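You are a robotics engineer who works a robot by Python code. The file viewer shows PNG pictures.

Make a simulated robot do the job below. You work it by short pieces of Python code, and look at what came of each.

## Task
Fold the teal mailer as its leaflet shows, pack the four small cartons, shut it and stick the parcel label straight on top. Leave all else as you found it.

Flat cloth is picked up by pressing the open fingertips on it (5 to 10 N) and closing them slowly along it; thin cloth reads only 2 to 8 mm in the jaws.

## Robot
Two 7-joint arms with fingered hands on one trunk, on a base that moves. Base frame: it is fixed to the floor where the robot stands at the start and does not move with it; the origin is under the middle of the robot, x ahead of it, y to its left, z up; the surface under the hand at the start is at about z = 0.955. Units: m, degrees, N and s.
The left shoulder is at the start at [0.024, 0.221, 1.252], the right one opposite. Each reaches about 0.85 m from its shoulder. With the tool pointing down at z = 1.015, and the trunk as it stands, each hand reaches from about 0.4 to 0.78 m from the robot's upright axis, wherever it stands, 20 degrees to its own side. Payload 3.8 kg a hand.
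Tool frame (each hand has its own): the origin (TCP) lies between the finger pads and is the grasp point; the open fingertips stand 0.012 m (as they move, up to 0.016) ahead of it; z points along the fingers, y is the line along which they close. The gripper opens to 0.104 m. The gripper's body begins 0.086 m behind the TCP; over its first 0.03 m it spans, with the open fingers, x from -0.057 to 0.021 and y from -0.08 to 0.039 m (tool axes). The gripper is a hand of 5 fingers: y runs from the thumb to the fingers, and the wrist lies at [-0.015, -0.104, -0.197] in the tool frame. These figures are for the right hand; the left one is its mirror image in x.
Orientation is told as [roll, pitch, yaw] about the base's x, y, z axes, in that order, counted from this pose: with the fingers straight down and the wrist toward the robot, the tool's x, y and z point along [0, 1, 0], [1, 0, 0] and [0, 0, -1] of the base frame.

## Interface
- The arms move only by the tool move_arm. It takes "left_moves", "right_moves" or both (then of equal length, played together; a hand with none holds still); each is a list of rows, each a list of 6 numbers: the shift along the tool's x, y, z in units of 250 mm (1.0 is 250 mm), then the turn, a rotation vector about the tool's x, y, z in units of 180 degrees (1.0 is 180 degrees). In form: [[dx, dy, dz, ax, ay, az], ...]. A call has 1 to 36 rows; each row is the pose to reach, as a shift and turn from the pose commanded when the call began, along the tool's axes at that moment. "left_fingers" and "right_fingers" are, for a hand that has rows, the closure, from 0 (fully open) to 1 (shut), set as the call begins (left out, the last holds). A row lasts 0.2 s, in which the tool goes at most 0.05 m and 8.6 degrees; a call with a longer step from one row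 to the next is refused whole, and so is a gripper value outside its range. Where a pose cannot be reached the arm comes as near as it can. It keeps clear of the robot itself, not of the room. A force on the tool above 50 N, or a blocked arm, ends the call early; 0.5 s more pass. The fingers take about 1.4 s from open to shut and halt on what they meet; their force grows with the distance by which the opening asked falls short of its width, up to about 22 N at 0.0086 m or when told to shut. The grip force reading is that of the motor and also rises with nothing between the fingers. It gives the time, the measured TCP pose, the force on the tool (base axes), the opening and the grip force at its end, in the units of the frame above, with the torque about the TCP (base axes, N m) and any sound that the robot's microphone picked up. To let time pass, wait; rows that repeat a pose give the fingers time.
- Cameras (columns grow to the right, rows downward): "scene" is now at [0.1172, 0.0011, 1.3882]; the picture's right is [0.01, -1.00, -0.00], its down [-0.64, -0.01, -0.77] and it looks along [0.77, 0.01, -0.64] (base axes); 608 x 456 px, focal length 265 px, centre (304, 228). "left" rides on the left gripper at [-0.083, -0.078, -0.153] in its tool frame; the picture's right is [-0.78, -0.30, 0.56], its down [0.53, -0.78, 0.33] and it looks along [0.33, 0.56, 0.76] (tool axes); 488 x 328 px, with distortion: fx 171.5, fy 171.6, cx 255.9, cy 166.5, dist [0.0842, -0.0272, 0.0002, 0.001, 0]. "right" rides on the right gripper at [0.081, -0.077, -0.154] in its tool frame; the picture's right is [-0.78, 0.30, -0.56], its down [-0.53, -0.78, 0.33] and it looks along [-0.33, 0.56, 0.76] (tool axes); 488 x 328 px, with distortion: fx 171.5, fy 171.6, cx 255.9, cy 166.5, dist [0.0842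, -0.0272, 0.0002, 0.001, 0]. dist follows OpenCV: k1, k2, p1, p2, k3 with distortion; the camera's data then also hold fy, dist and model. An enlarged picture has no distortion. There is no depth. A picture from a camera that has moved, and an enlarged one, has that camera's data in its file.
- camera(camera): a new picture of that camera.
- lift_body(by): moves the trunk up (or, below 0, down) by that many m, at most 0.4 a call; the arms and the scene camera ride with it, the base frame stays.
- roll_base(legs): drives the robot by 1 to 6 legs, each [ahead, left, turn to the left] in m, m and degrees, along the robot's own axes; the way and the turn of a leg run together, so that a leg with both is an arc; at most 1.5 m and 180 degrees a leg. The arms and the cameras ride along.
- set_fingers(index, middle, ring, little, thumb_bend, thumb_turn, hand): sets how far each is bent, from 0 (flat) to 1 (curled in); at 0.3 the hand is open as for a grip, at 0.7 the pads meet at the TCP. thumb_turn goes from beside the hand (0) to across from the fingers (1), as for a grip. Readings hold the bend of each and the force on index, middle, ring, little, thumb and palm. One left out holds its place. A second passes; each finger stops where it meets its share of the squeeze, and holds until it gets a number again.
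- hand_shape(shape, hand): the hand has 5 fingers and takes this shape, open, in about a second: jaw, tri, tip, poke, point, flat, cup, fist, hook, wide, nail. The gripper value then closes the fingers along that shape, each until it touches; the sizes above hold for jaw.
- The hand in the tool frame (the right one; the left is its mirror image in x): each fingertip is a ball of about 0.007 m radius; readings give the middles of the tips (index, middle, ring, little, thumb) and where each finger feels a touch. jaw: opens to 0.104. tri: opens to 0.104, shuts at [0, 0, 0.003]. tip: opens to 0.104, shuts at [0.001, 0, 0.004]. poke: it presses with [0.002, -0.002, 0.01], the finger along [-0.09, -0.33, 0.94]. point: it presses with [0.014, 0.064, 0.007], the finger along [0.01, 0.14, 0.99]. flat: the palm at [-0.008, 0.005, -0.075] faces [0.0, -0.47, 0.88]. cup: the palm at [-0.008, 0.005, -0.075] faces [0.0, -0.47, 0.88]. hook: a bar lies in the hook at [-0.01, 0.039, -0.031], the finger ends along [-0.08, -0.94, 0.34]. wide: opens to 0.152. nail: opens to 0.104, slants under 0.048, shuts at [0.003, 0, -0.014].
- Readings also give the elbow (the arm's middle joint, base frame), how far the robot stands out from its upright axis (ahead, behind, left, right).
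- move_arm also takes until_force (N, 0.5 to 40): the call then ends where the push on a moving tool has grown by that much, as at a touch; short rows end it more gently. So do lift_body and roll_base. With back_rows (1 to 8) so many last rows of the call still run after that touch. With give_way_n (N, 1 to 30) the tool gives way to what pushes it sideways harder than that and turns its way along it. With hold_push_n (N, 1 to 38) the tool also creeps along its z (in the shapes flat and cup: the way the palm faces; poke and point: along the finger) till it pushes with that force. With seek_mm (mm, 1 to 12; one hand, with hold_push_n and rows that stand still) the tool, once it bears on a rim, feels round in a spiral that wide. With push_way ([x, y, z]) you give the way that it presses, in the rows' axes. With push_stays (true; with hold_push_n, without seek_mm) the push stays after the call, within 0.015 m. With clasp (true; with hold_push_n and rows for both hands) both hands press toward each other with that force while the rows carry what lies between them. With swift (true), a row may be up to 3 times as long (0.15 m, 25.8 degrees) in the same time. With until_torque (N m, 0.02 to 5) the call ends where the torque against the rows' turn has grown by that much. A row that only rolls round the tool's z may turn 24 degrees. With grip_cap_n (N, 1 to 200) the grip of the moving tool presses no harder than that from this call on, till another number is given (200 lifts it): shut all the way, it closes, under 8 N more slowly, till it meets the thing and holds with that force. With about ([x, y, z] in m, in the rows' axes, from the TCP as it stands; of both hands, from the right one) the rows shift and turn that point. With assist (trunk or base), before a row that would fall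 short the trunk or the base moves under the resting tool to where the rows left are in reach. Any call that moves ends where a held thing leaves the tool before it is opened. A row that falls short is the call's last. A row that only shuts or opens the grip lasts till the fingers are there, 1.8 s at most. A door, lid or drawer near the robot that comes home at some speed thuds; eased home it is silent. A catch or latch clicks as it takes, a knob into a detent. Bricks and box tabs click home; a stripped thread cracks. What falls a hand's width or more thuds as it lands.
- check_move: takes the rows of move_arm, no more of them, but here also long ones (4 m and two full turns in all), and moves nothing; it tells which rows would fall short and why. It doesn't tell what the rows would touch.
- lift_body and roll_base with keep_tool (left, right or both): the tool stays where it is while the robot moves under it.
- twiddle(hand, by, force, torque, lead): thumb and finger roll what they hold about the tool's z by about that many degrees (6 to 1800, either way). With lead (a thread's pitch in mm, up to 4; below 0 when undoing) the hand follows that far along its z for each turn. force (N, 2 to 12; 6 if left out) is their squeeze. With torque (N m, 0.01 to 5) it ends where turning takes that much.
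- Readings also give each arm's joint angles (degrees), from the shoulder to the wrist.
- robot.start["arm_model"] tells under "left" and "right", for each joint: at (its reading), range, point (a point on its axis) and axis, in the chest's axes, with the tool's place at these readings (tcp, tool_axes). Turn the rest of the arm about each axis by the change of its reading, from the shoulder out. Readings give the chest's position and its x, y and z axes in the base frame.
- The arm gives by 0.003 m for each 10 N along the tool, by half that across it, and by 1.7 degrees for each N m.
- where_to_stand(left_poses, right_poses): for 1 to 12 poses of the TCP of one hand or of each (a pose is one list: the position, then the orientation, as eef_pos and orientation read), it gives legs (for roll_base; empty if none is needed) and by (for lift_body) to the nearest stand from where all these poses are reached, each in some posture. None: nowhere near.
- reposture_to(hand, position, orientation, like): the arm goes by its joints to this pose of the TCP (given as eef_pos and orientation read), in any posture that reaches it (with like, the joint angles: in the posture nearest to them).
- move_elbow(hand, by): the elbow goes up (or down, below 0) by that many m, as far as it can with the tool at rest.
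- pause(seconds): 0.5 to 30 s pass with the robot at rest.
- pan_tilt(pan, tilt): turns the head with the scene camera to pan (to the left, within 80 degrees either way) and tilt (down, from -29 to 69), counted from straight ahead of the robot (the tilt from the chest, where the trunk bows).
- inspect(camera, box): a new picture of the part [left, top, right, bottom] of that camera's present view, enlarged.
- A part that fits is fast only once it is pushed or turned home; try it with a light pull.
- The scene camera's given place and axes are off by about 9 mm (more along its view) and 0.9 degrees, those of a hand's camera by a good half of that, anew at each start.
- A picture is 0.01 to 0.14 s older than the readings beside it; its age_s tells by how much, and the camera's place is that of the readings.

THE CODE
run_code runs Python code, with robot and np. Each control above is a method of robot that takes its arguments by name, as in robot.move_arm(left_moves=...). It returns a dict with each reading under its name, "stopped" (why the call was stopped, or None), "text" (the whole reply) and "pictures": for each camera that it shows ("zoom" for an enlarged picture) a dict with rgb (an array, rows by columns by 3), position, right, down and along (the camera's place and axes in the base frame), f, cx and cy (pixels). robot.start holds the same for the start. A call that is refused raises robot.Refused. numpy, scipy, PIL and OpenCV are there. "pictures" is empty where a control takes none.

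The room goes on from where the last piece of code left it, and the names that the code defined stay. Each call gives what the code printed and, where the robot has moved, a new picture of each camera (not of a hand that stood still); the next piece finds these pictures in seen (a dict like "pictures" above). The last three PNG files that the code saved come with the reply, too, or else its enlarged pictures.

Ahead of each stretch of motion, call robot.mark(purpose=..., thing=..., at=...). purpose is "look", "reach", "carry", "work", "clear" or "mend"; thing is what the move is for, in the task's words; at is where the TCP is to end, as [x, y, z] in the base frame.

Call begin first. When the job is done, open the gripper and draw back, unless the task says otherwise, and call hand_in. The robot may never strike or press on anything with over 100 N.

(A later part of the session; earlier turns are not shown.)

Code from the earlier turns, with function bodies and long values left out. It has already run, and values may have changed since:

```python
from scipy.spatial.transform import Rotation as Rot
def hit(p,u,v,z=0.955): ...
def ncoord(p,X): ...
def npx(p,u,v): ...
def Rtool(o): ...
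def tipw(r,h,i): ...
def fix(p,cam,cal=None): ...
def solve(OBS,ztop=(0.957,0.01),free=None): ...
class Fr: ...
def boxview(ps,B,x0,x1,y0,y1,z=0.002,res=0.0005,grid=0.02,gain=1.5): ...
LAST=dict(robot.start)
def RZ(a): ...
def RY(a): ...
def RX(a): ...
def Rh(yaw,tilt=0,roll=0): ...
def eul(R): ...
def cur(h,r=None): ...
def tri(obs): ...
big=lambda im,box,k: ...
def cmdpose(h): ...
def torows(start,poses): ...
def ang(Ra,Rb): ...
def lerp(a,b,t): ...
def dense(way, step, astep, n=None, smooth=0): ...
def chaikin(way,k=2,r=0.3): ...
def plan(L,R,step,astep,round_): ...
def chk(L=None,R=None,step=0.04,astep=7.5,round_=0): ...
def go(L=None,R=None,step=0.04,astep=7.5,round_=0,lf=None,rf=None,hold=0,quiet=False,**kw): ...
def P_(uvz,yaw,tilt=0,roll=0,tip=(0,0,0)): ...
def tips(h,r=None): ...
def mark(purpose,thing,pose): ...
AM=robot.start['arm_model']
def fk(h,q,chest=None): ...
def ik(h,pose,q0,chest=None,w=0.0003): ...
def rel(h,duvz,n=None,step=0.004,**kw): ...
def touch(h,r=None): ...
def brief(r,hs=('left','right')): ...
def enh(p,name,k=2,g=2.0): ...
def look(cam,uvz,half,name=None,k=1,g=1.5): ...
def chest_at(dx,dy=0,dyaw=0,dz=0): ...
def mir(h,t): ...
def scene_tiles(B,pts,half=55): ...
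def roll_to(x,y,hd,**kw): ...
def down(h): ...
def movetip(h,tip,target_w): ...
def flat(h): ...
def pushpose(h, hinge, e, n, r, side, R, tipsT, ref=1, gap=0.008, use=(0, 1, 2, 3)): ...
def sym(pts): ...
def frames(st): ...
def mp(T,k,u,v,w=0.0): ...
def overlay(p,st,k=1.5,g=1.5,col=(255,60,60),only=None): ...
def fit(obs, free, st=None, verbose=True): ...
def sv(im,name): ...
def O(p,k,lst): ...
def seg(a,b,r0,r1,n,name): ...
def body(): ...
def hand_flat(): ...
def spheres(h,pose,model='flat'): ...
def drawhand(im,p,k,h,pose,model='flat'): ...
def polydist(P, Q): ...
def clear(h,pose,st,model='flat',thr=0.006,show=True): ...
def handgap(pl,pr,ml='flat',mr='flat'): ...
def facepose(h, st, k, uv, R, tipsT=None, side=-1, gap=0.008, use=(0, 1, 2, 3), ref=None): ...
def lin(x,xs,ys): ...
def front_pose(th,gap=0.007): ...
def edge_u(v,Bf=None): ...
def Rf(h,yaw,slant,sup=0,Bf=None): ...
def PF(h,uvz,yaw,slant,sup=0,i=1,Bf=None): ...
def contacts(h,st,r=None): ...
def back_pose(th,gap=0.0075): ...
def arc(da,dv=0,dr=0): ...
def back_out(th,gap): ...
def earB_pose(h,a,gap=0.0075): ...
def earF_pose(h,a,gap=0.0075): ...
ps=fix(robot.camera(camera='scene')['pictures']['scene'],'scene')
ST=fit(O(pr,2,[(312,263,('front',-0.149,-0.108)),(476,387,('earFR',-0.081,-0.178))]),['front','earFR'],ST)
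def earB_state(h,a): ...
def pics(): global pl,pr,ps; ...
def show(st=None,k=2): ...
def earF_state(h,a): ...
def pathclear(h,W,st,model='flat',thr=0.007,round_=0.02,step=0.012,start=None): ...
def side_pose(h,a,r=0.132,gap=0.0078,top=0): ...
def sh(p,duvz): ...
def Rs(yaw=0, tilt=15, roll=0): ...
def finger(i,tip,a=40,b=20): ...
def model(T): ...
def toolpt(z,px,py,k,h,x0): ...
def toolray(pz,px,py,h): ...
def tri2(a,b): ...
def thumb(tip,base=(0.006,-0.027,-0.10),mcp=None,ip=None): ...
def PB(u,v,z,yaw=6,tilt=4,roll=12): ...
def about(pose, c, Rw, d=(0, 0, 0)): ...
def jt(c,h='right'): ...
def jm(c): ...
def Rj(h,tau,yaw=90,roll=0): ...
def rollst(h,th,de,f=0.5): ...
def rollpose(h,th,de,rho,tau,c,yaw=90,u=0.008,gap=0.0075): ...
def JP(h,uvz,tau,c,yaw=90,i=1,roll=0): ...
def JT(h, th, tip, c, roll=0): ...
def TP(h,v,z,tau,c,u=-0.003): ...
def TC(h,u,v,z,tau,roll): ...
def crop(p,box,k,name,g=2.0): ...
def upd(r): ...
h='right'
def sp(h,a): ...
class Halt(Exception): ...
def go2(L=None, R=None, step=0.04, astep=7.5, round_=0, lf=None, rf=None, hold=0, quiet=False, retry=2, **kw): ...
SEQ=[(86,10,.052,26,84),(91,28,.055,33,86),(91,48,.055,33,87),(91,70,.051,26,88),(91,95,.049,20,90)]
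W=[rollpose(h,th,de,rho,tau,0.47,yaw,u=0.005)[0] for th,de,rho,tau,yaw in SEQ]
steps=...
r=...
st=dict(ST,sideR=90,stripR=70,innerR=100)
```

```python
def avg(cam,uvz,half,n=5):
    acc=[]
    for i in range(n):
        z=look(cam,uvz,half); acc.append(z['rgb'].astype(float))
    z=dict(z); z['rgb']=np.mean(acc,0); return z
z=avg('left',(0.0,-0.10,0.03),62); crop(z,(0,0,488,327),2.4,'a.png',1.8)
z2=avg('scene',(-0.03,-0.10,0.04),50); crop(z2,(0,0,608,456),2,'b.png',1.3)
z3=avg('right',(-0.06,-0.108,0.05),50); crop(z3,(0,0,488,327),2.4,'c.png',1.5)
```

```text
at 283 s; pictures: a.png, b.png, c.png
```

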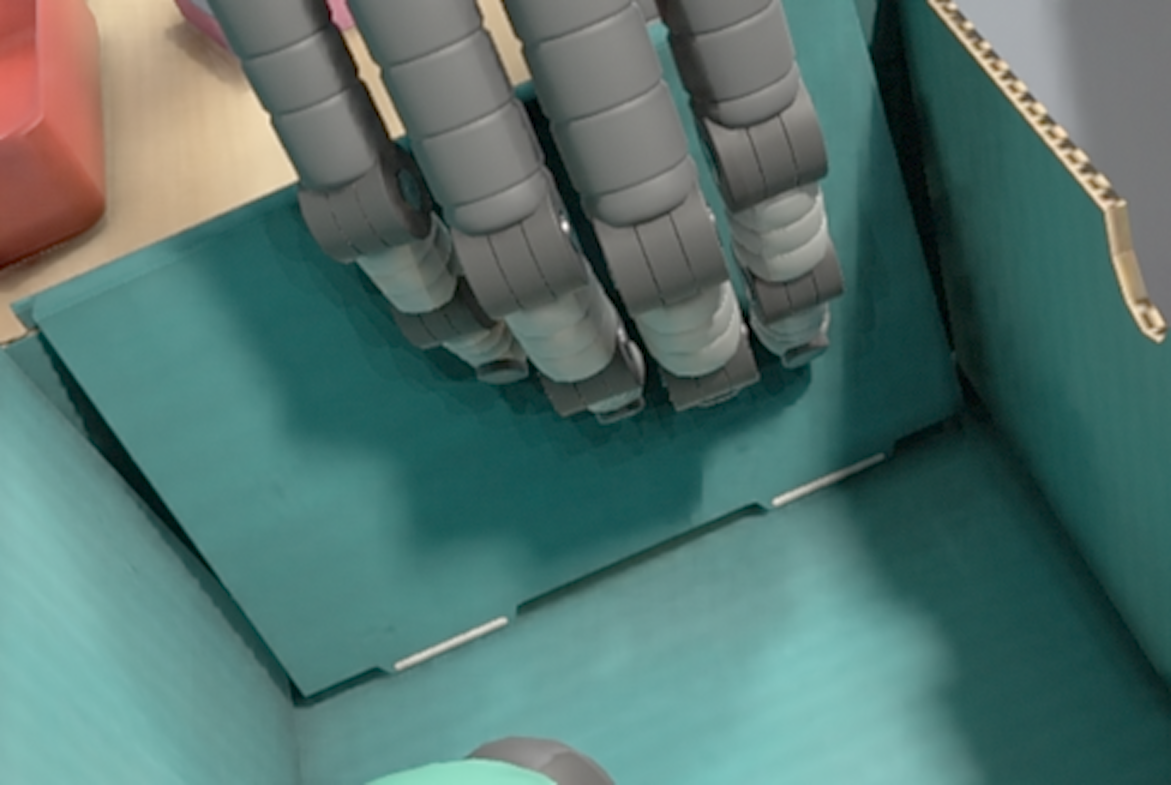

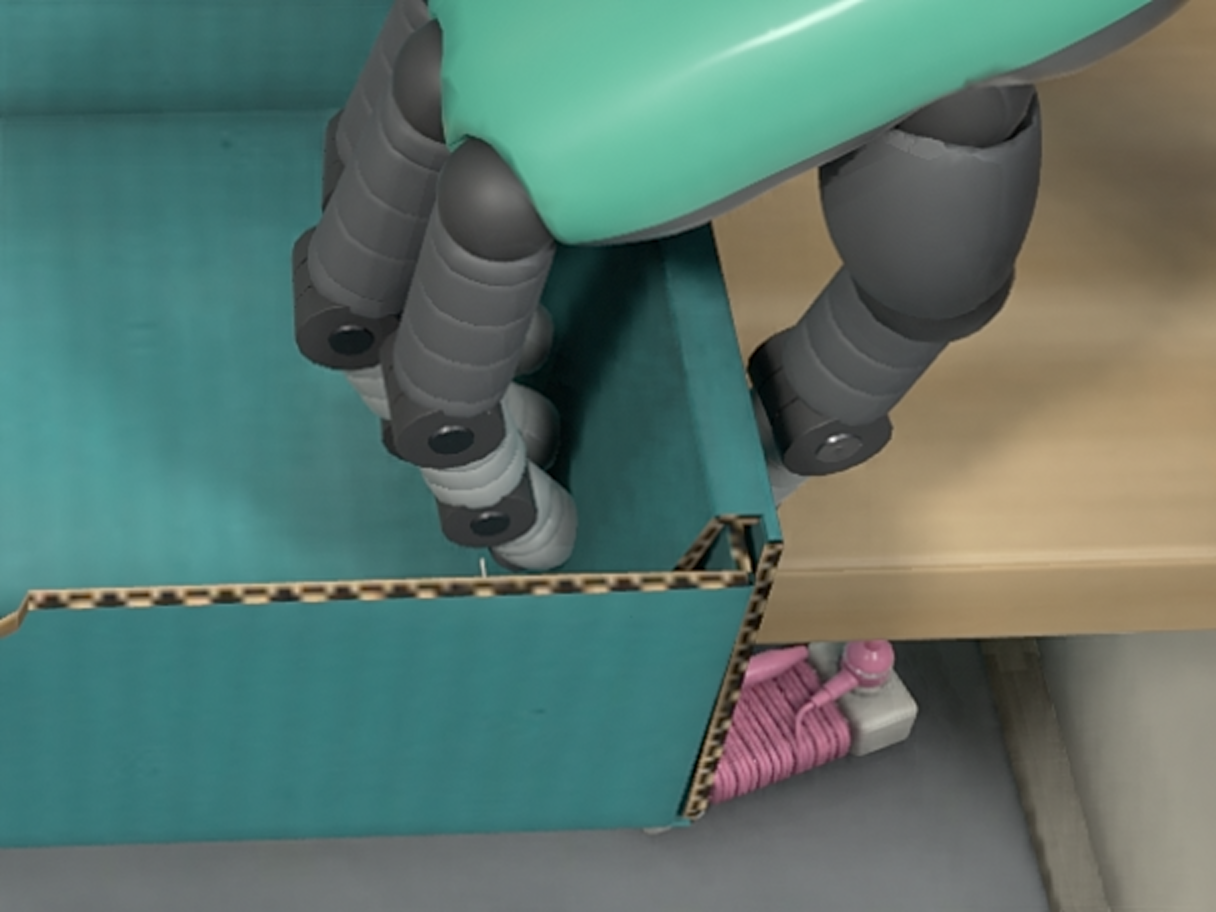

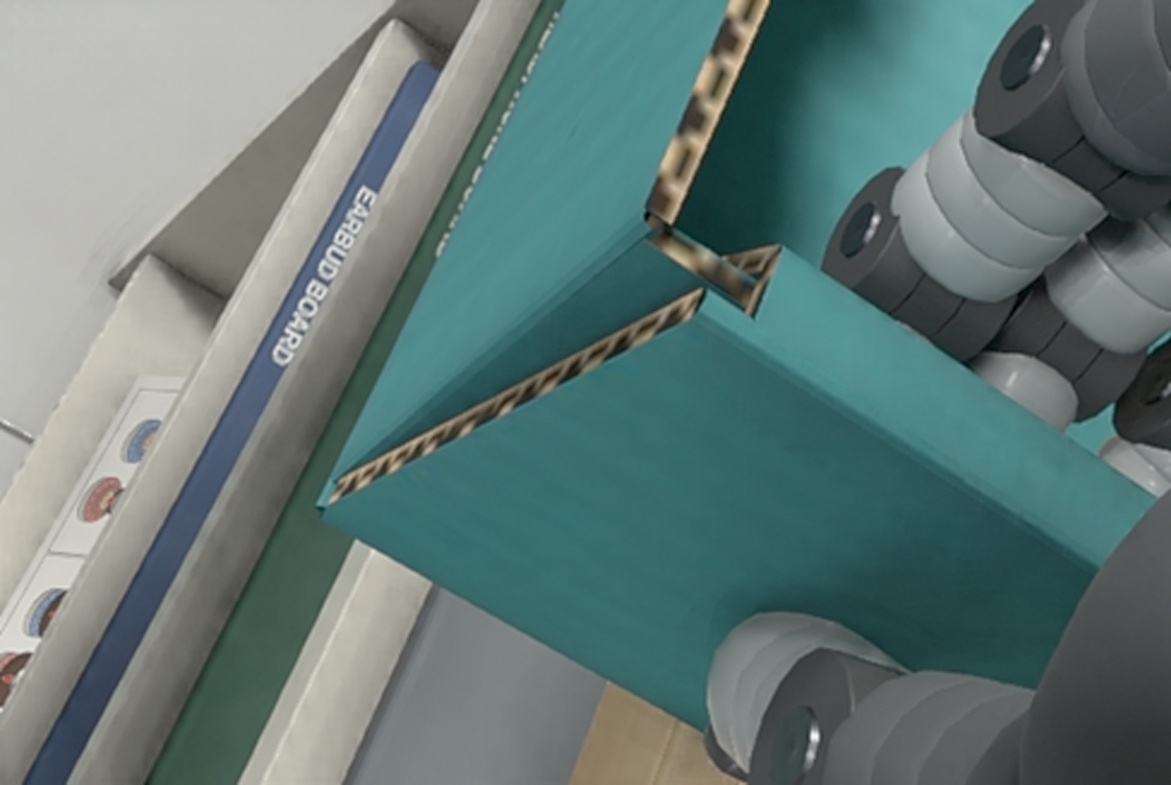

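```python
r=go2(R=[TC(h,-0.032,0.1085,0.042,0,0)],step=0.002,rf=1.0,grip_cap_n=22,hold=2)
print([l for l in r['text'].split('\n') if not l.startswith(('left','right'))])
brief(r,['left'])
z=avg('left',(0.0,-0.10,0.03),62); crop(z,(0,0,488,327),2.4,'a.png',1.8)
z3=avg('right',(-0.06,-0.108,0.05),50); crop(z3,(0,0,488,327),2.4,'c.png',1.5)
```

```text
right t 284.0 box [-0.0326 -0.109   0.0407] ori [0.4, 0.1, 85.1] F [0.9 3.9 0.4] ff [9.9, 6.0, 1.6, 1.4, 14.6, 0.0] op 0.0106 q [42.2, 45.1, -41.5, 113.8, 86.1, -81.2, -40.2]
   touch [[0.0043, 0.0069, 0.0028], [-0.0112, 0.0067, 0.0022], [-0.0287, 0.0062, 0.0001], [-0.0429, 0.0067, -0.0127], [-0.0002, -0.0028, 0.0004]]
['time_s: 284.0', 'trunk travel left (down, up): [-0.327, 0.129]', 'robot x, y, heading: [-0.0553, 0.2039, -6.6]', 'stands out: [0.555, 0.377, 0.476, 0.493]', 'chest position: [-0.0714, 0.2054, 1.2561]', 'chest axes: [[0.9925, -0.1138, -0.0444], [0.1139, 0.9935, -0.0002], [0.0441, -0.0048, 0.999]]', 'head pan, tilt: [0.1, 44.9]']
left t 284.0 box [-0.007   0.108   0.0205] ori [-22.0, -1.5, -97.0] F [-1.1 -0.5 15. ] ff [1.7, 0.8, 6.9, 0.4, 4.3, 5.1] op 0.0072 q [50.7, 40.9, -48.2, 88.8, 102.1, -91.6, -45.1]
   touch [[-0.0068, 0.0042, 0.0041], [0.0107, 0.0035, 0.0033], [0.0312, 0.0077, 0.0061], [0.0434, 0.0023, -0.0125], [-0.0011, -0.0059, 0.0025]]
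at 284 s; pictures: scene, right, a.png, c.png
```

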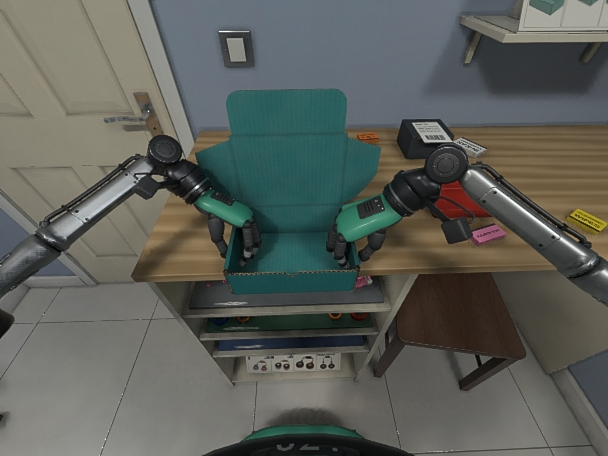

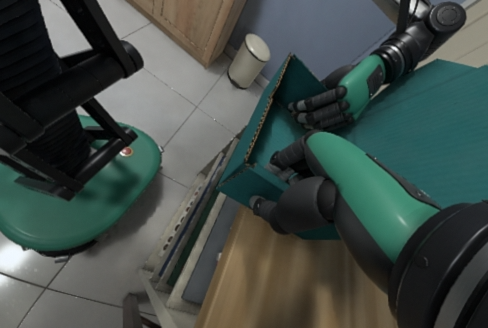

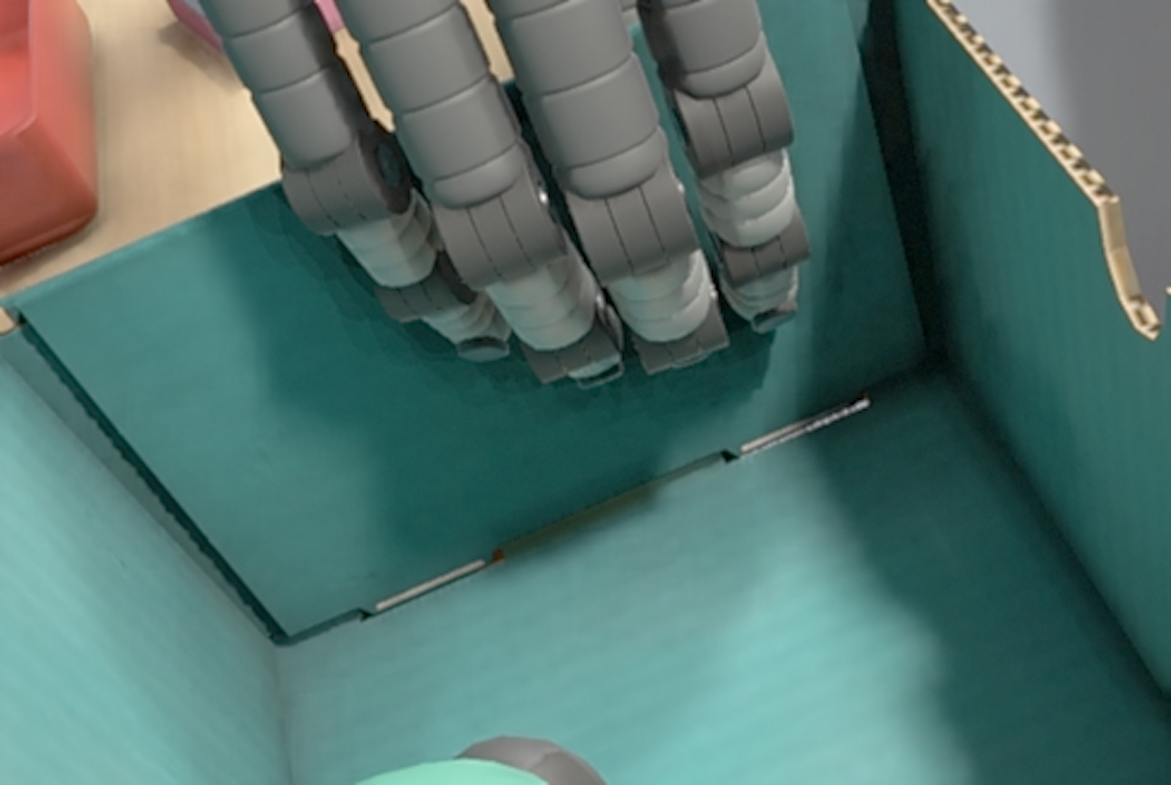

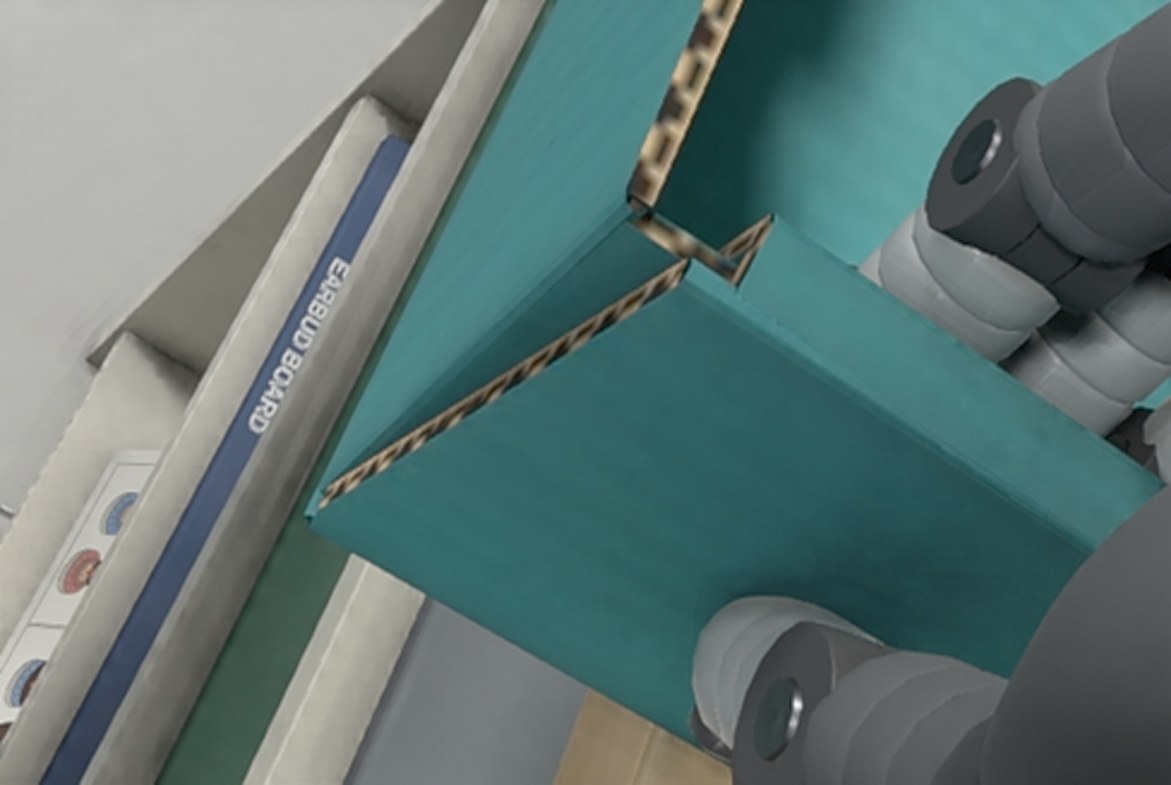

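```python
ST.update(sideR=90.,stripR=85.,innerR=95.)
q=TC(h,-0.032,0.1085,0.037,1,30)
clear(h,q,ST,jm(1),thr=0.012); clear(h,TC(h,-0.032,0.1085,0.029,1,30),ST,jm(1),thr=0.012)
mark('work','right inner wall of the mailer',TC(h,-0.032,0.1085,0.03,1,30))
r=go2(R=[q],step=0.003,astep=5,rf=1.0,grip_cap_n=6)
r=upd(robot.move_arm(right_moves=[[0]*6]*12,hold_push_n=36,push_way=down(h)))
brief(r); print(r['right_moment'])
print([l for l in r['text'].split('\n') if not l.startswith(('left','right'))])
z=avg('left',(0.0,-0.10,0.03),62); crop(z,(0,0,488,327),2.4,'a.png',1.8)
z3=avg('right',(-0.03,-0.108,0.06),60); crop(z3,(0,0,488,327),2.4,'c.png',1.5)
```

```text
earFR/index -1 [-0.107, -0.144, 0.007] earFR/ring -1 [-0.092, -0.174, 0.007] earFR/thumb -1 [-0.104, -0.15, -0.008] earFR/little 10  earFR/middle -1 [-0.097, -0.159, 0.007] earBR/palm 4  earBR/ring 8  earBR/little 1 [0.091, -0.174, 0.009] sideR/palm 4  sideR/index 2  sideR/ring 2  sideR/thumb -4 [-0.034, -0.143, -0.005] sideR/little 4  sideR/middle 2  stripR/palm 1 [0.051, -0.198, -0.013] stripR/thumb 3  stripR/little 3  innerR/palm 1 [0.051, -0.179, -0.004] innerR/index -4 [-0.039, -0.235, -0.004] innerR/ring -3 [-0.009, -0.248, -0.005] innerR/thumb 2  innerR/little -2 [0.01, -0.245, -0.006] innerR/middle -4 [-0.024, -0.243, -0.004] wingR/wrist 9 
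    base/ring 6  base/little 9  base/middle 10  earFR/index -1 [-0.099, -0.144, 0.007] earFR/ring -1 [-0.084, -0.174, 0.007] earFR/thumb -1 [-0.096, -0.149, -0.008] earFR/little 10  earFR/middle -1 [-0.089, -0.158, 0.007] earBR/palm -3 [0.153, -0.14, 0.007] earBR/ring 8  earBR/little 1 [0.083, -0.173, 0.009] sideR/palm -1 [0.051, -0.193, 0.01] sideR/index 2  sideR/ring 2  sideR/thumb -4 [-0.034, -0.135, -0.005] sideR/little 4  sideR/middle 2  stripR/palm -6 [0.051, -0.198, -0.005] stripR/thumb 3  stripR/little 3  innerR/palm -6 [0.051, -0.187, -0.004] innerR/index -4 [-0.039, -0.243, -0.004] innerR/ring -3 [-0.009, -0.256, -0.005] innerR/thumb 2  innerR/little -2 [0.01, -0.253, -0.006] innerR/middle -4 [-0.024, -0.251, -0.004] wingR/wrist 9  table/ring 8 
right t 285.7 box [-0.031  -0.1081  0.039 ] ori [30.0, -0.9, 84.4] F [2.1 3.9 1.2] ff [2.3, 2.7, 0.3, 1.2, 1.8, 0.1] op 0.012 q [49.7, 33.2, -44.8, 87.6, 100.9, -97.9, -35.9]
   touch [[0.0065, 0.0051, 0.0044], [-0.0107, 0.0047, 0.0019], [-0.0275, 0.0064, -0.0011], [-0.0429, 0.0058, -0.0124], [0.0006, -0.0038, 0.0022]]
  | heard: click, click
left t 288.3 box [-0.0079  0.1073  0.022 ] ori [-22.0, -1.5, -96.9] F [ 5.2 -2.4 10.4] ff [1.9, 0.4, 7.3, 0.6, 4.1, 4.0] op 0.008 q [50.8, 40.7, -48.2, 88.4, 102.1, -91.6, -45.3]
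   touch [[-0.0059, 0.004, 0.0033], [0.0099, 0.0033, 0.0026], [0.0306, 0.0076, 0.0066], [0.0449, 0.0025, -0.0113], [-0.001, -0.0056, 0.0034]]
right t 288.3 box [-0.0288 -0.1065  0.0225] ori [25.3, -1.3, 85.3] F [-1.5  2.6 35.2] ff [1.7, 0.4, 0.0, 0.2, 5.7, 29.2] op 0.0105 q [48.2, 33.6, -45.0, 88.7, 98.0, -95.2, -39.9]
   touch [[0.0061, 0.0034, 0.0027], [-0.011, 0.0036, 0.0032], None, [-0.0431, 0.0038, -0.0128], [0.0023, -0.0058, 0.0023]]
[-0.45, -2.34, 0.46]
['time_s: 288.3', 'trunk travel left (down, up): [-0.327, 0.129]', 'robot x, y, heading: [-0.0553, 0.2039, -6.6]', 'stands out: [0.553, 0.377, 0.475, 0.445]', 'chest position: [-0.0733, 0.2048, 1.2562]', 'chest axes: [[0.9926, -0.1139, -0.042], [0.1139, 0.9935, -0.0004], [0.0417, -0.0044, 0.9991]]', 'head pan, tilt: [0.1, 44.9]', 'heard: click, click']
at 288 s; pictures: scene, right, a.png, c.png
```

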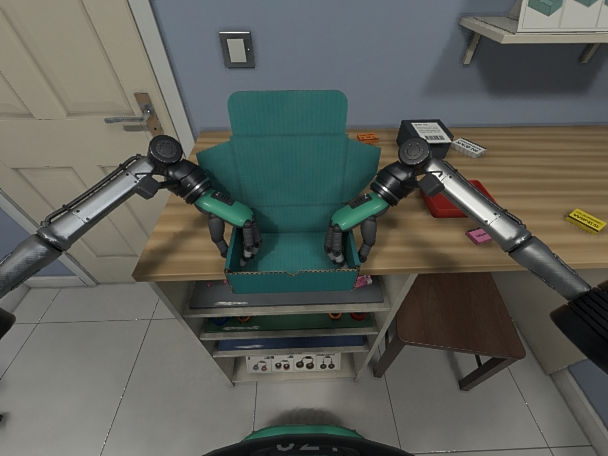

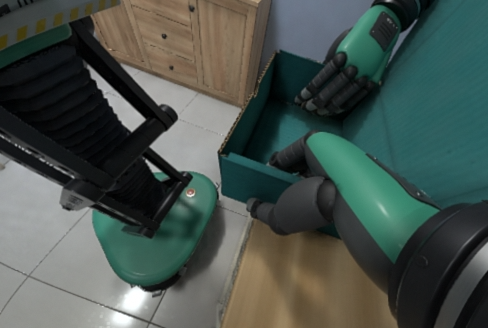

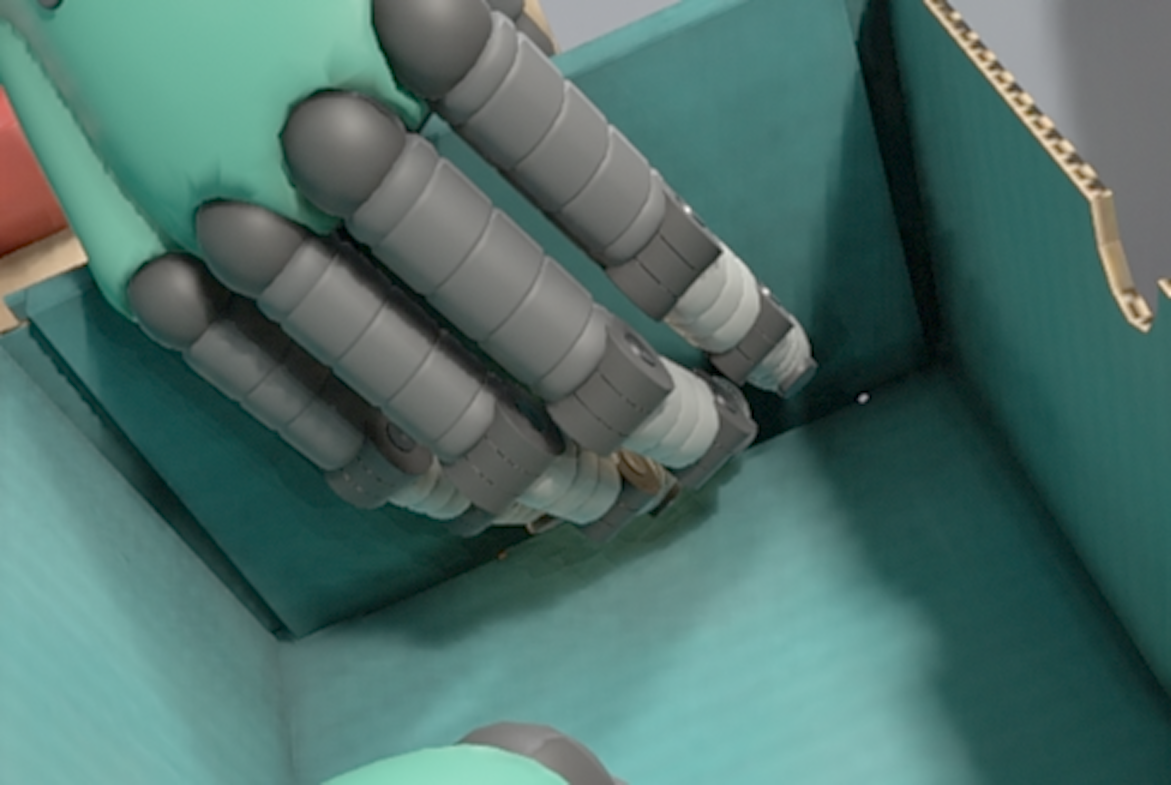

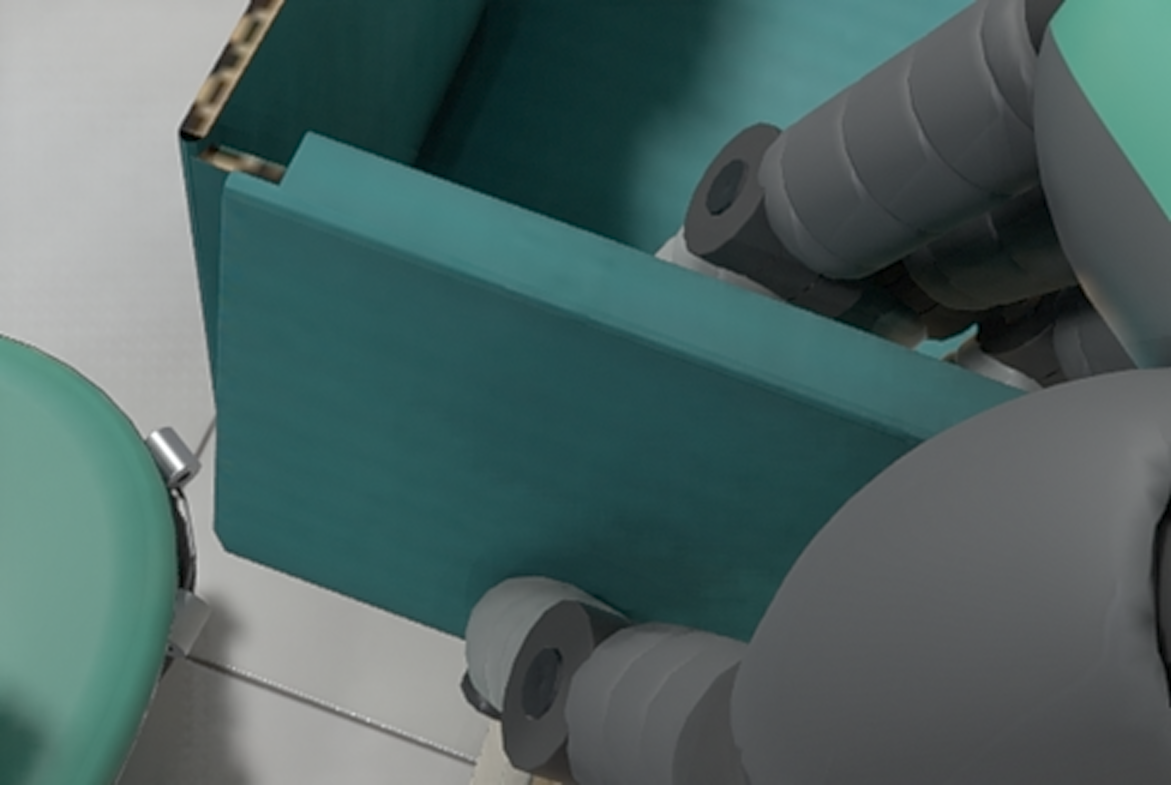

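```python
h='left'
mark('work','left inner wall of the mailer',TC(h,-0.031,0.1085,0.025,1,30))
r=go2(L=[TC(h,-0.016,0.108,0.029,1,26),TC(h,-0.032,0.1085,0.033,1,30)],step=0.006,astep=4,lf=1.0,grip_cap_n=6,round_=0.25)
r=upd(robot.move_arm(left_moves=[[0]*6]*11,hold_push_n=36,push_way=down(h)))
brief(r); print(r['left_moment'])
z=avg('right',(0.0,0.10,0.03),55); crop(z,(0,0,488,327),2.4,'a.png',1.8)
z3=avg('left',(-0.03,0.108,0.06),60); crop(z3,(0,0,488,327),2.4,'c.png',1.5)
```

```text
| the left wrist leant on something, up to 4 N
left t 289.8 box [-0.0296  0.1048  0.031 ] ori [-30.0, -0.8, -94.9] F [ 8.1 -8.2  3.5] ff [4.6, 1.9, 1.0, 1.9, 3.7, 7.8] op 0.008 q [50.2, 41.0, -48.0, 89.1, 105.9, -94.4, -38.3]
   touch [[-0.0068, 0.0072, 0.0042], [0.0114, 0.0058, 0.0037], [0.0276, 0.0053, 0.0007], [0.0467, 0.0044, -0.0114], [0.0, -0.0023, 0.0018]]
  | heard: click, click
left t 292.2 box [-0.027   0.1058  0.0233] ori [-26.9, -1.0, -95.2] F [ 4.9 -7.2 35.6] ff [3.4, 1.2, 0.6, 0.7, 5.5, 28.4] op 0.009 q [49.3, 41.2, -47.9, 89.8, 104.0, -92.6, -40.7]
   touch [[-0.0074, 0.005, 0.004], [0.011, 0.0042, 0.0037], [0.0302, 0.0078, 0.0066], [0.0441, 0.0017, -0.0129], [-0.0022, -0.0035, 0.0024]]
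right t 292.2 box [-0.0291 -0.1079  0.0221] ori [25.1, -0.9, 85.9] F [ 0.9  4.1 33.1] ff [0.4, 0.0, 0.0, 0.2, 7.4, 30.8] op 0.0107 q [48.6, 33.3, -45.4, 88.4, 97.6, -95.6, -40.2]
   touch [[0.0051, 0.0007, 0.0033], None, None, None, [0.0012, -0.0092, 0.0034]]
[0.2, -1.95, -0.56]
at 292 s; pictures: scene, left, a.png, c.png
```

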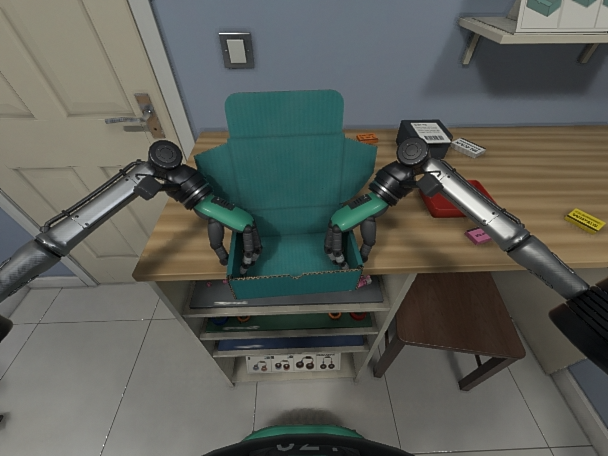

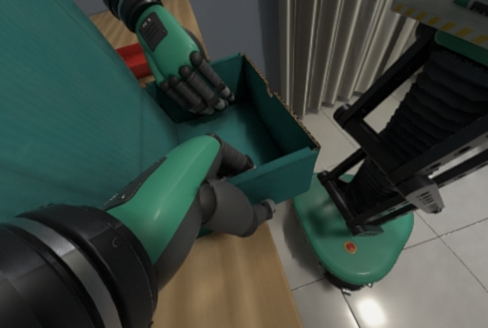

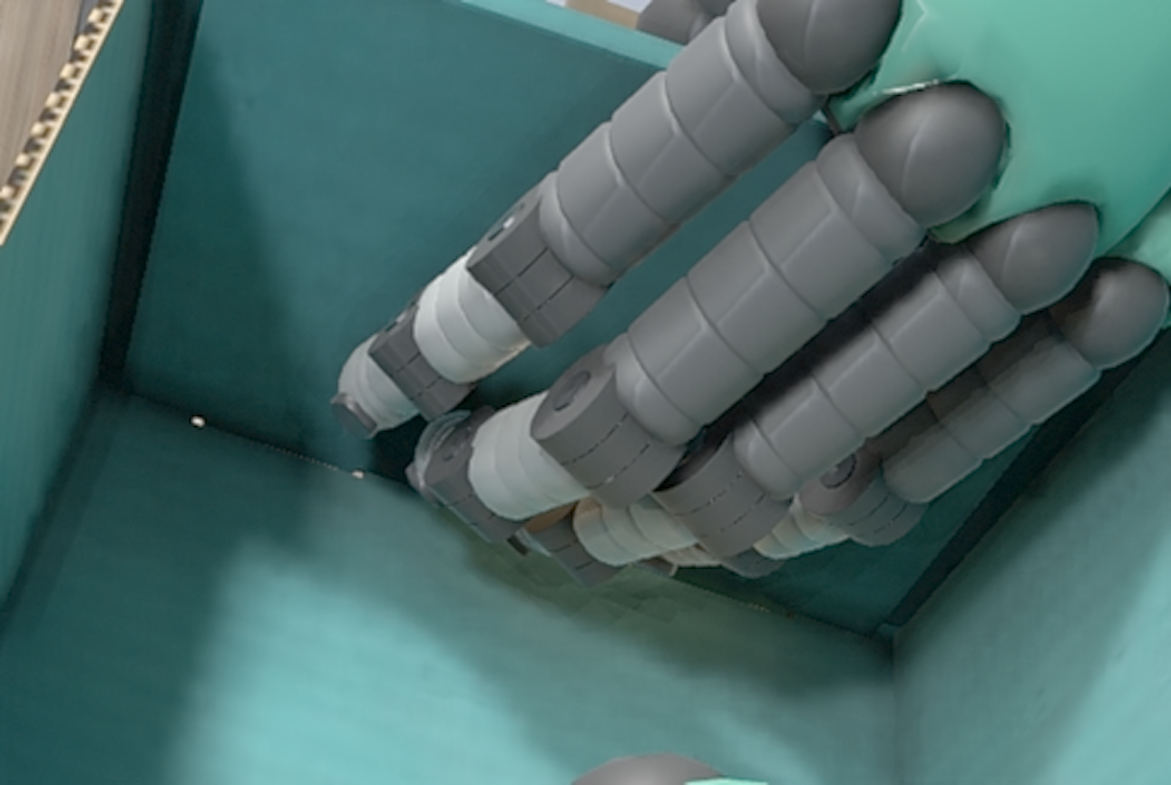

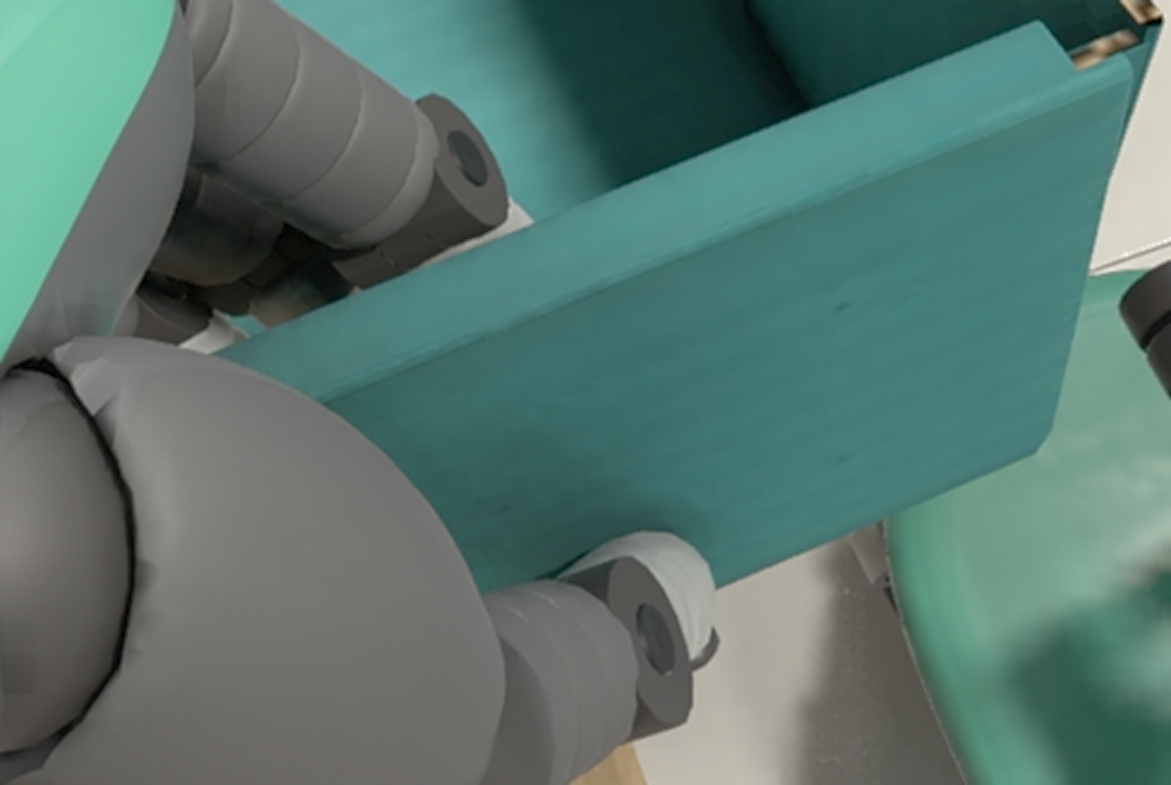

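```python
ST.update(sideL=90.,stripL=90.,innerL=90.,sideR=90.,stripR=90.,innerR=90.)
pics()
for n,(x,y,z) in dict(shelfL=(468,768,0),shelfR=(712,762,0),chairL=(757,750,0),chairR=(930,778,0),seatL=(803,680,0.45),seatR=(1048,712,0.45),base25=(670,850,0.25),base15=(670,850,0.15),tabL=(266,553,0.956),tabR=(1215,528,0.956),wallL=(400,262,0.956),wallR=(1215,250,0.956)).items():
    print(n,hit(ps,x/2,y/2,z).round(3))
zs=look('scene',(0.0,0.0,0.08),110,'a.png',2,1.2)
print(AM['right']['point'][:2],AM['left']['point'][:2],LAST['chest position'])
print(robot.start['text'][:1500])
```

```text
shelfL [0.391 0.478 0.   ]
shelfR [ 0.335 -0.089  0.   ]
chairL [ 0.347 -0.202  0.   ]
chairR [ 0.242 -0.578  0.   ]
seatL [ 0.345 -0.19   0.45 ]
seatR [ 0.244 -0.58   0.45 ]
base25 [0.157 0.068 0.25 ]
base15 [0.167 0.058 0.15 ]
tabL [0.361 0.487 0.956]
tabR [ 0.276 -0.455  0.956]
wallL [0.953 0.444 0.956]
wallR [ 0.819 -0.998  0.956]
[[0.0397, -0.152, 0.0003], [0.0397, -0.2211, 0.0003]] [[0.0397, 0.1521, 0.0002], [0.0397, 0.2211, 0.0002]] [-0.0763, 0.2033, 1.2566]
time_s: 0.0
left_eef_pos: [0.5177, 0.1317, 1.1995]
left_orientation: [0.1, 0.0, 0.1]
left_wrist_force: [-0.2, 0.1, 0.5]
left_moment: [-0.01, -0.01, 0.0]
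left_opening: 0.1036
left_grip_force: 0.1
left_shape: jaw
left_bend: [0.3, 0.3, 0.3, 0.3, 0.3, 0.97]
left_finger forces: [0.0, 0.1, 0.0, 0.0, 0.0, 0.0]
left_fingertips: [[-0.0061, 0.058, 0.003], [0.0105, 0.0596, 0.004], [0.0285, 0.0598, 0.0008], [0.0437, 0.0566, -0.0191], [0.0002, -0.0597, 0.002]]
left_joint angles: [77.8, 36.0, -47.3, 105.7, 52.4, -104.4, 49.1]
left_elbow: [0.2693, 0.3731, 1.2091]
right_eef_pos: [0.4365, -0.2379, 1.2241]
right_orientation: [0.0, -0.1, 0.0]
right_wrist_force: [-0.6, -0.3, 1.1]
right_moment: [-0.03, -0.01, 0.02]
right_opening: 0.1034
right_grip_force: 0.0
right_shape: jaw
right_bend: [0.3, 0.3, 0.3, 0.3, 0.3, 0.97]
right_finger forces: [0.1, 0.1, 0.1, 0.1, 0.0, 0.0]
right_fingertips: [[0.005, 0.0572, 0.0036], [-0.0112, 0.0585, 0.004], [-0.0279, 0.0595, -0.0007], [-0.0426, 0.0571, -0.019], [0.0002, -0.0589, 0.0019]]
right_joint angles: [71.8, 59.8, -34.1, 122.3, -110.8, 104.6, -133.7]
right_elbow: [0.1821, -0.4631, 1.218]
trunk travel left (down, up): [-0.325, 0.131]
robot x, y, heading: [0.0012, -0.0002, -0.1]
stands out: [0.594, 0.316, 0.453, 0.544]
chest position: [-0.0171, -0.0007, 1.254]
chest axes: [[0.9989, 0.0, -0.0472], [0.0, 1.0, 0.0], [0.0472, 0.0, 0.9989]]
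head pan, tilt: [0.7, 37.4]
at 292 s; pictures: a.png
```

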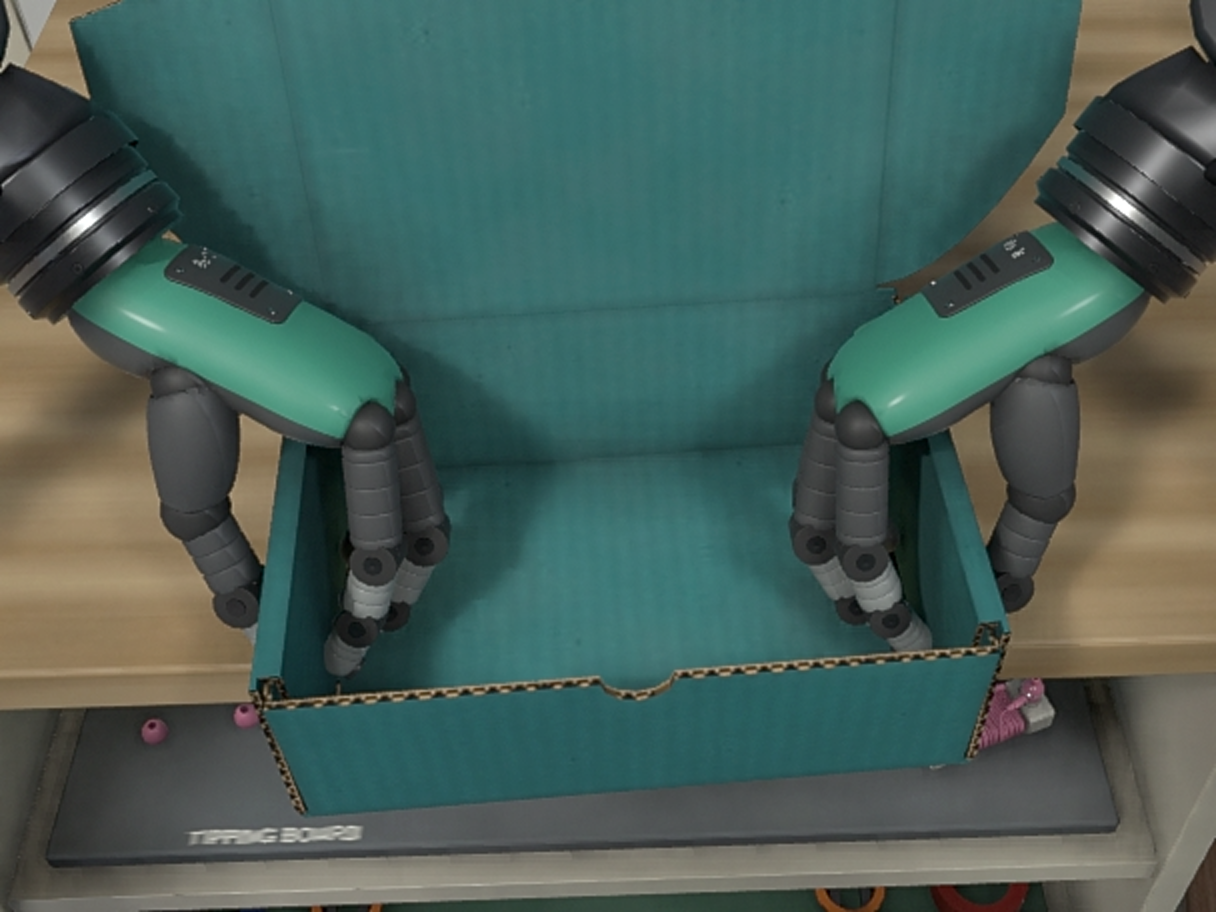

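```python
obs=O(zs,2,[(268,706,('front',-0.149,0.108)),(1000,648,('front',-0.149,-0.108)),(638,695,('front',-0.138,0)),(303,812,('sideL',-0.0755,0.112)),(255,692,('sideL',-0.0755,0.187)),
 (972,757,('sideR',-0.0755,-0.112)),(1008,635,('sideR',-0.0755,-0.187)),(897,287,('back',0.1485,-0.108)),
 (600,459,('base',0.0737,0.1),('base',0.0737,-0.1)),(750,450,('base',0.0737,0.1),('base',0.0737,-0.1)),(450,316,('back',0.1485,0.1),('back',0.1485,-0.1)),(700,299,('back',0.1485,0.1),('back',0.1485,-0.1))])
ST.update(fit(obs,['x','y','yaw','front','back']))
B=Fr(ST['x'],ST['y'],ST['yaw'])
def cmdpose(h):
    p,R=cur(h); F=np.array(LAST[h+'_wrist_force'],float); M=np.array(LAST[h+'_moment'],float)
    if np.linalg.norm(F)>2.5:
        f=R.T@F; p=p-R@(f*np.array([.00015,.00015,.0003]))
    if np.linalg.norm(M)>0.3: R=Rot.from_rotvec(-np.radians(1.7)*M).as_matrix()@R
    return p,R
for h_ in ('left','right'):
    p,R=cmdpose(h_); print(h_,B.l(p).round(4),round(ang(R,cur(h_)[1]),1),round(ang(R,TC(h_,0,0,0,1,30)[1]),1))
Bn=Fr(0.435,0.125,-5.0)
def carry(pose,Ba,Bb,dz=0): return (Bb.w(Ba.l(pose[0]))+np.array([0,0,dz]),Bb.R@Ba.R.T@pose[1])
L0,R0=cmdpose('left'),cmdpose('right')
WL=[sh(L0,(0.002,0,0.010)),carry(L0,B,Bn,0.011)]; WR=[sh(R0,(0.002,0,0.008)),carry(R0,B,Bn,0.008)]
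chk(WL,WR)
```

```text
{'x': 0.358, 'y': 0.1714, 'yaw': -1.8, 'front': 84.9, 'back': 83.2} res mm [0.6 0.3 0.4 1.4 0.8 1.5 0.8 0.4 0.4 0.9 0.4 0.2]
left [-0.02    0.111   0.0134] 3.5 3.0
right [-0.0336 -0.1038  0.013 ] 4.2 3.6
3 rows: every row is in reach
left fingertips at the last pose, as now bent (base frame): [[0.414, 0.23, 0.97], [0.429, 0.229, 0.962], [0.445, 0.227, 0.957], [0.465, 0.227, 0.957], [0.421, 0.25, 0.969]]
right fingertips at the last pose, as now bent (base frame): [[0.386, 0.031, 0.97], [0.401, 0.031, 0.961], [0.418, 0.031, 0.956], [0.437, 0.025, 0.958], [0.387, 0.009, 0.967]]
at 292 s; pictures: scene
```

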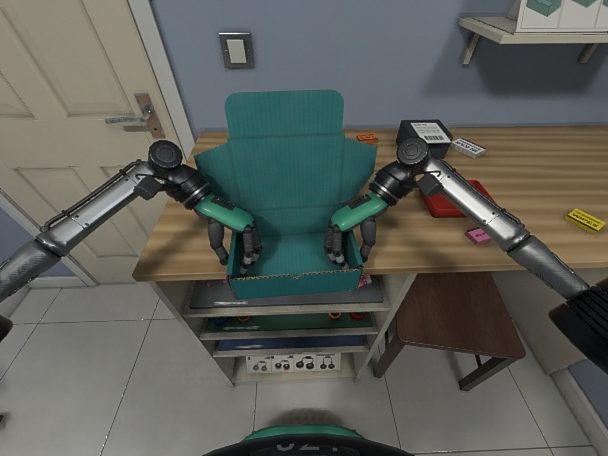

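```python
import re,json
def _tipsat(h,d):
    t=robot.check_move(**{h+'_moves':[[float(x)/0.25 for x in d]+[0,0,0]]})['text']
    m=re.search(h+r' fingertips at the last pose[^:]*: (\[\[.*?\]\])',t); return np.array(json.loads(m.group(1)))
def truecmd(h):
    A=np.array([_tipsat(h,d).mean(0) for d in ([0,0,0],[.4,0,0],[-.4,0,0],[0,.4,0],[0,-.4,0],[0,0,.4],[0,0,-.4])])
    M=np.c_[A[1]-A[2],A[3]-A[4],A[5]-A[6]]/0.8; U,_,Vt=np.linalg.svd(M); R=U@Vt
    return A.mean(0)-R@np.array(LAST[h+'_fingertips']).mean(0),R,np.abs(M-R).max()
for h_ in ('left','right'):
    p,R,e=truecmd(h_); print(h_,B.l(p).round(4),B.l(cur(h_)[0]).round(4),round(ang(R,cur(h_)[1]),1),round(ang(R,cmdpose(h_)[1]),1),e)
```

```text
left [-0.0225  0.1137  0.0064] [-0.0171  0.1099  0.0233] 4.5 1.5 0.0003625310186522457
right [-0.0346 -0.1058  0.0065] [-0.0315 -0.1033  0.0221] 5.1 1.4 0.0002347903756220182
at 292 s; pictures: scene
```

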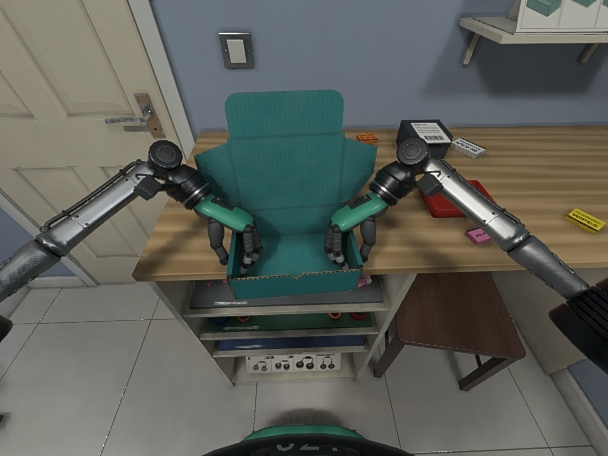

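```python
_TC={}
def cmdpose(h):
    F=np.array(LAST[h+'_wrist_force'],float)
    if np.linalg.norm(F)<3.0: return cur(h)
    key=(h,LAST['time_s'])
    if key not in _TC: _TC[key]=truecmd(h)[:2]
    return _TC[key]
L0,R0=cmdpose('left'),cmdpose('right')
L1=(B.w((-0.019,0.1105,0.0255)),L0[1]); R1=(B.w((-0.032,-0.1055,0.0255)),R0[1])
L2,R2=carry(L1,B,Bn),carry(R1,B,Bn)
mark('carry','the teal mailer, back from the table edge',R2)
r=go2([L1,lerp(L1,L2,0.5),L2,L2],[R1,lerp(R1,R2,0.5),R2,R2],step=0.016,lf=1.0,rf=1.0,grip_cap_n=9,quiet=True)
B=Bn; ST.update(x=0.435,y=0.125,yaw=-5.0)
r=go2(R=[sh(R2,(0,0,-0.006))],step=0.004); brief(r,['left'])
show(); zs=look('scene',(0.02,0.0,0.12),120,'b.png',2,1.2)
```

```text
right t 295.2 box [-0.0323 -0.1041  0.0275] ori [27.6, -0.7, 82.6] F [-6.1  3.  16.1] ff [2.4, 0.5, 0.1, 0.3, 8.2, 17.0] op 0.0088 q [58.3, 26.9, -45.2, 64.1, 96.9, -101.8, -49.4]
   touch [[0.0048, 0.002, 0.0028], [-0.0108, 0.0022, 0.0021], None, [-0.0428, 0.0036, -0.0116], [0.002, -0.0066, 0.0029]]
left t 295.2 box [-0.0169  0.1096  0.0287] ori [-30.0, -0.6, -98.3] F [ 1.6 -2.4  5.3] ff [3.7, 1.7, 0.1, 0.9, 7.4, 9.0] op 0.0066 q [64.4, 20.4, -52.2, 54.5, 99.9, -101.3, -51.1]
   touch [[-0.0056, 0.0048, 0.0034], [0.0101, 0.0042, 0.0044], None, [0.0439, 0.0032, -0.0119], [-0.0014, -0.0048, 0.0031]]
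at 295 s; pictures: scene, right, left, a.png, c.png, b.png
```

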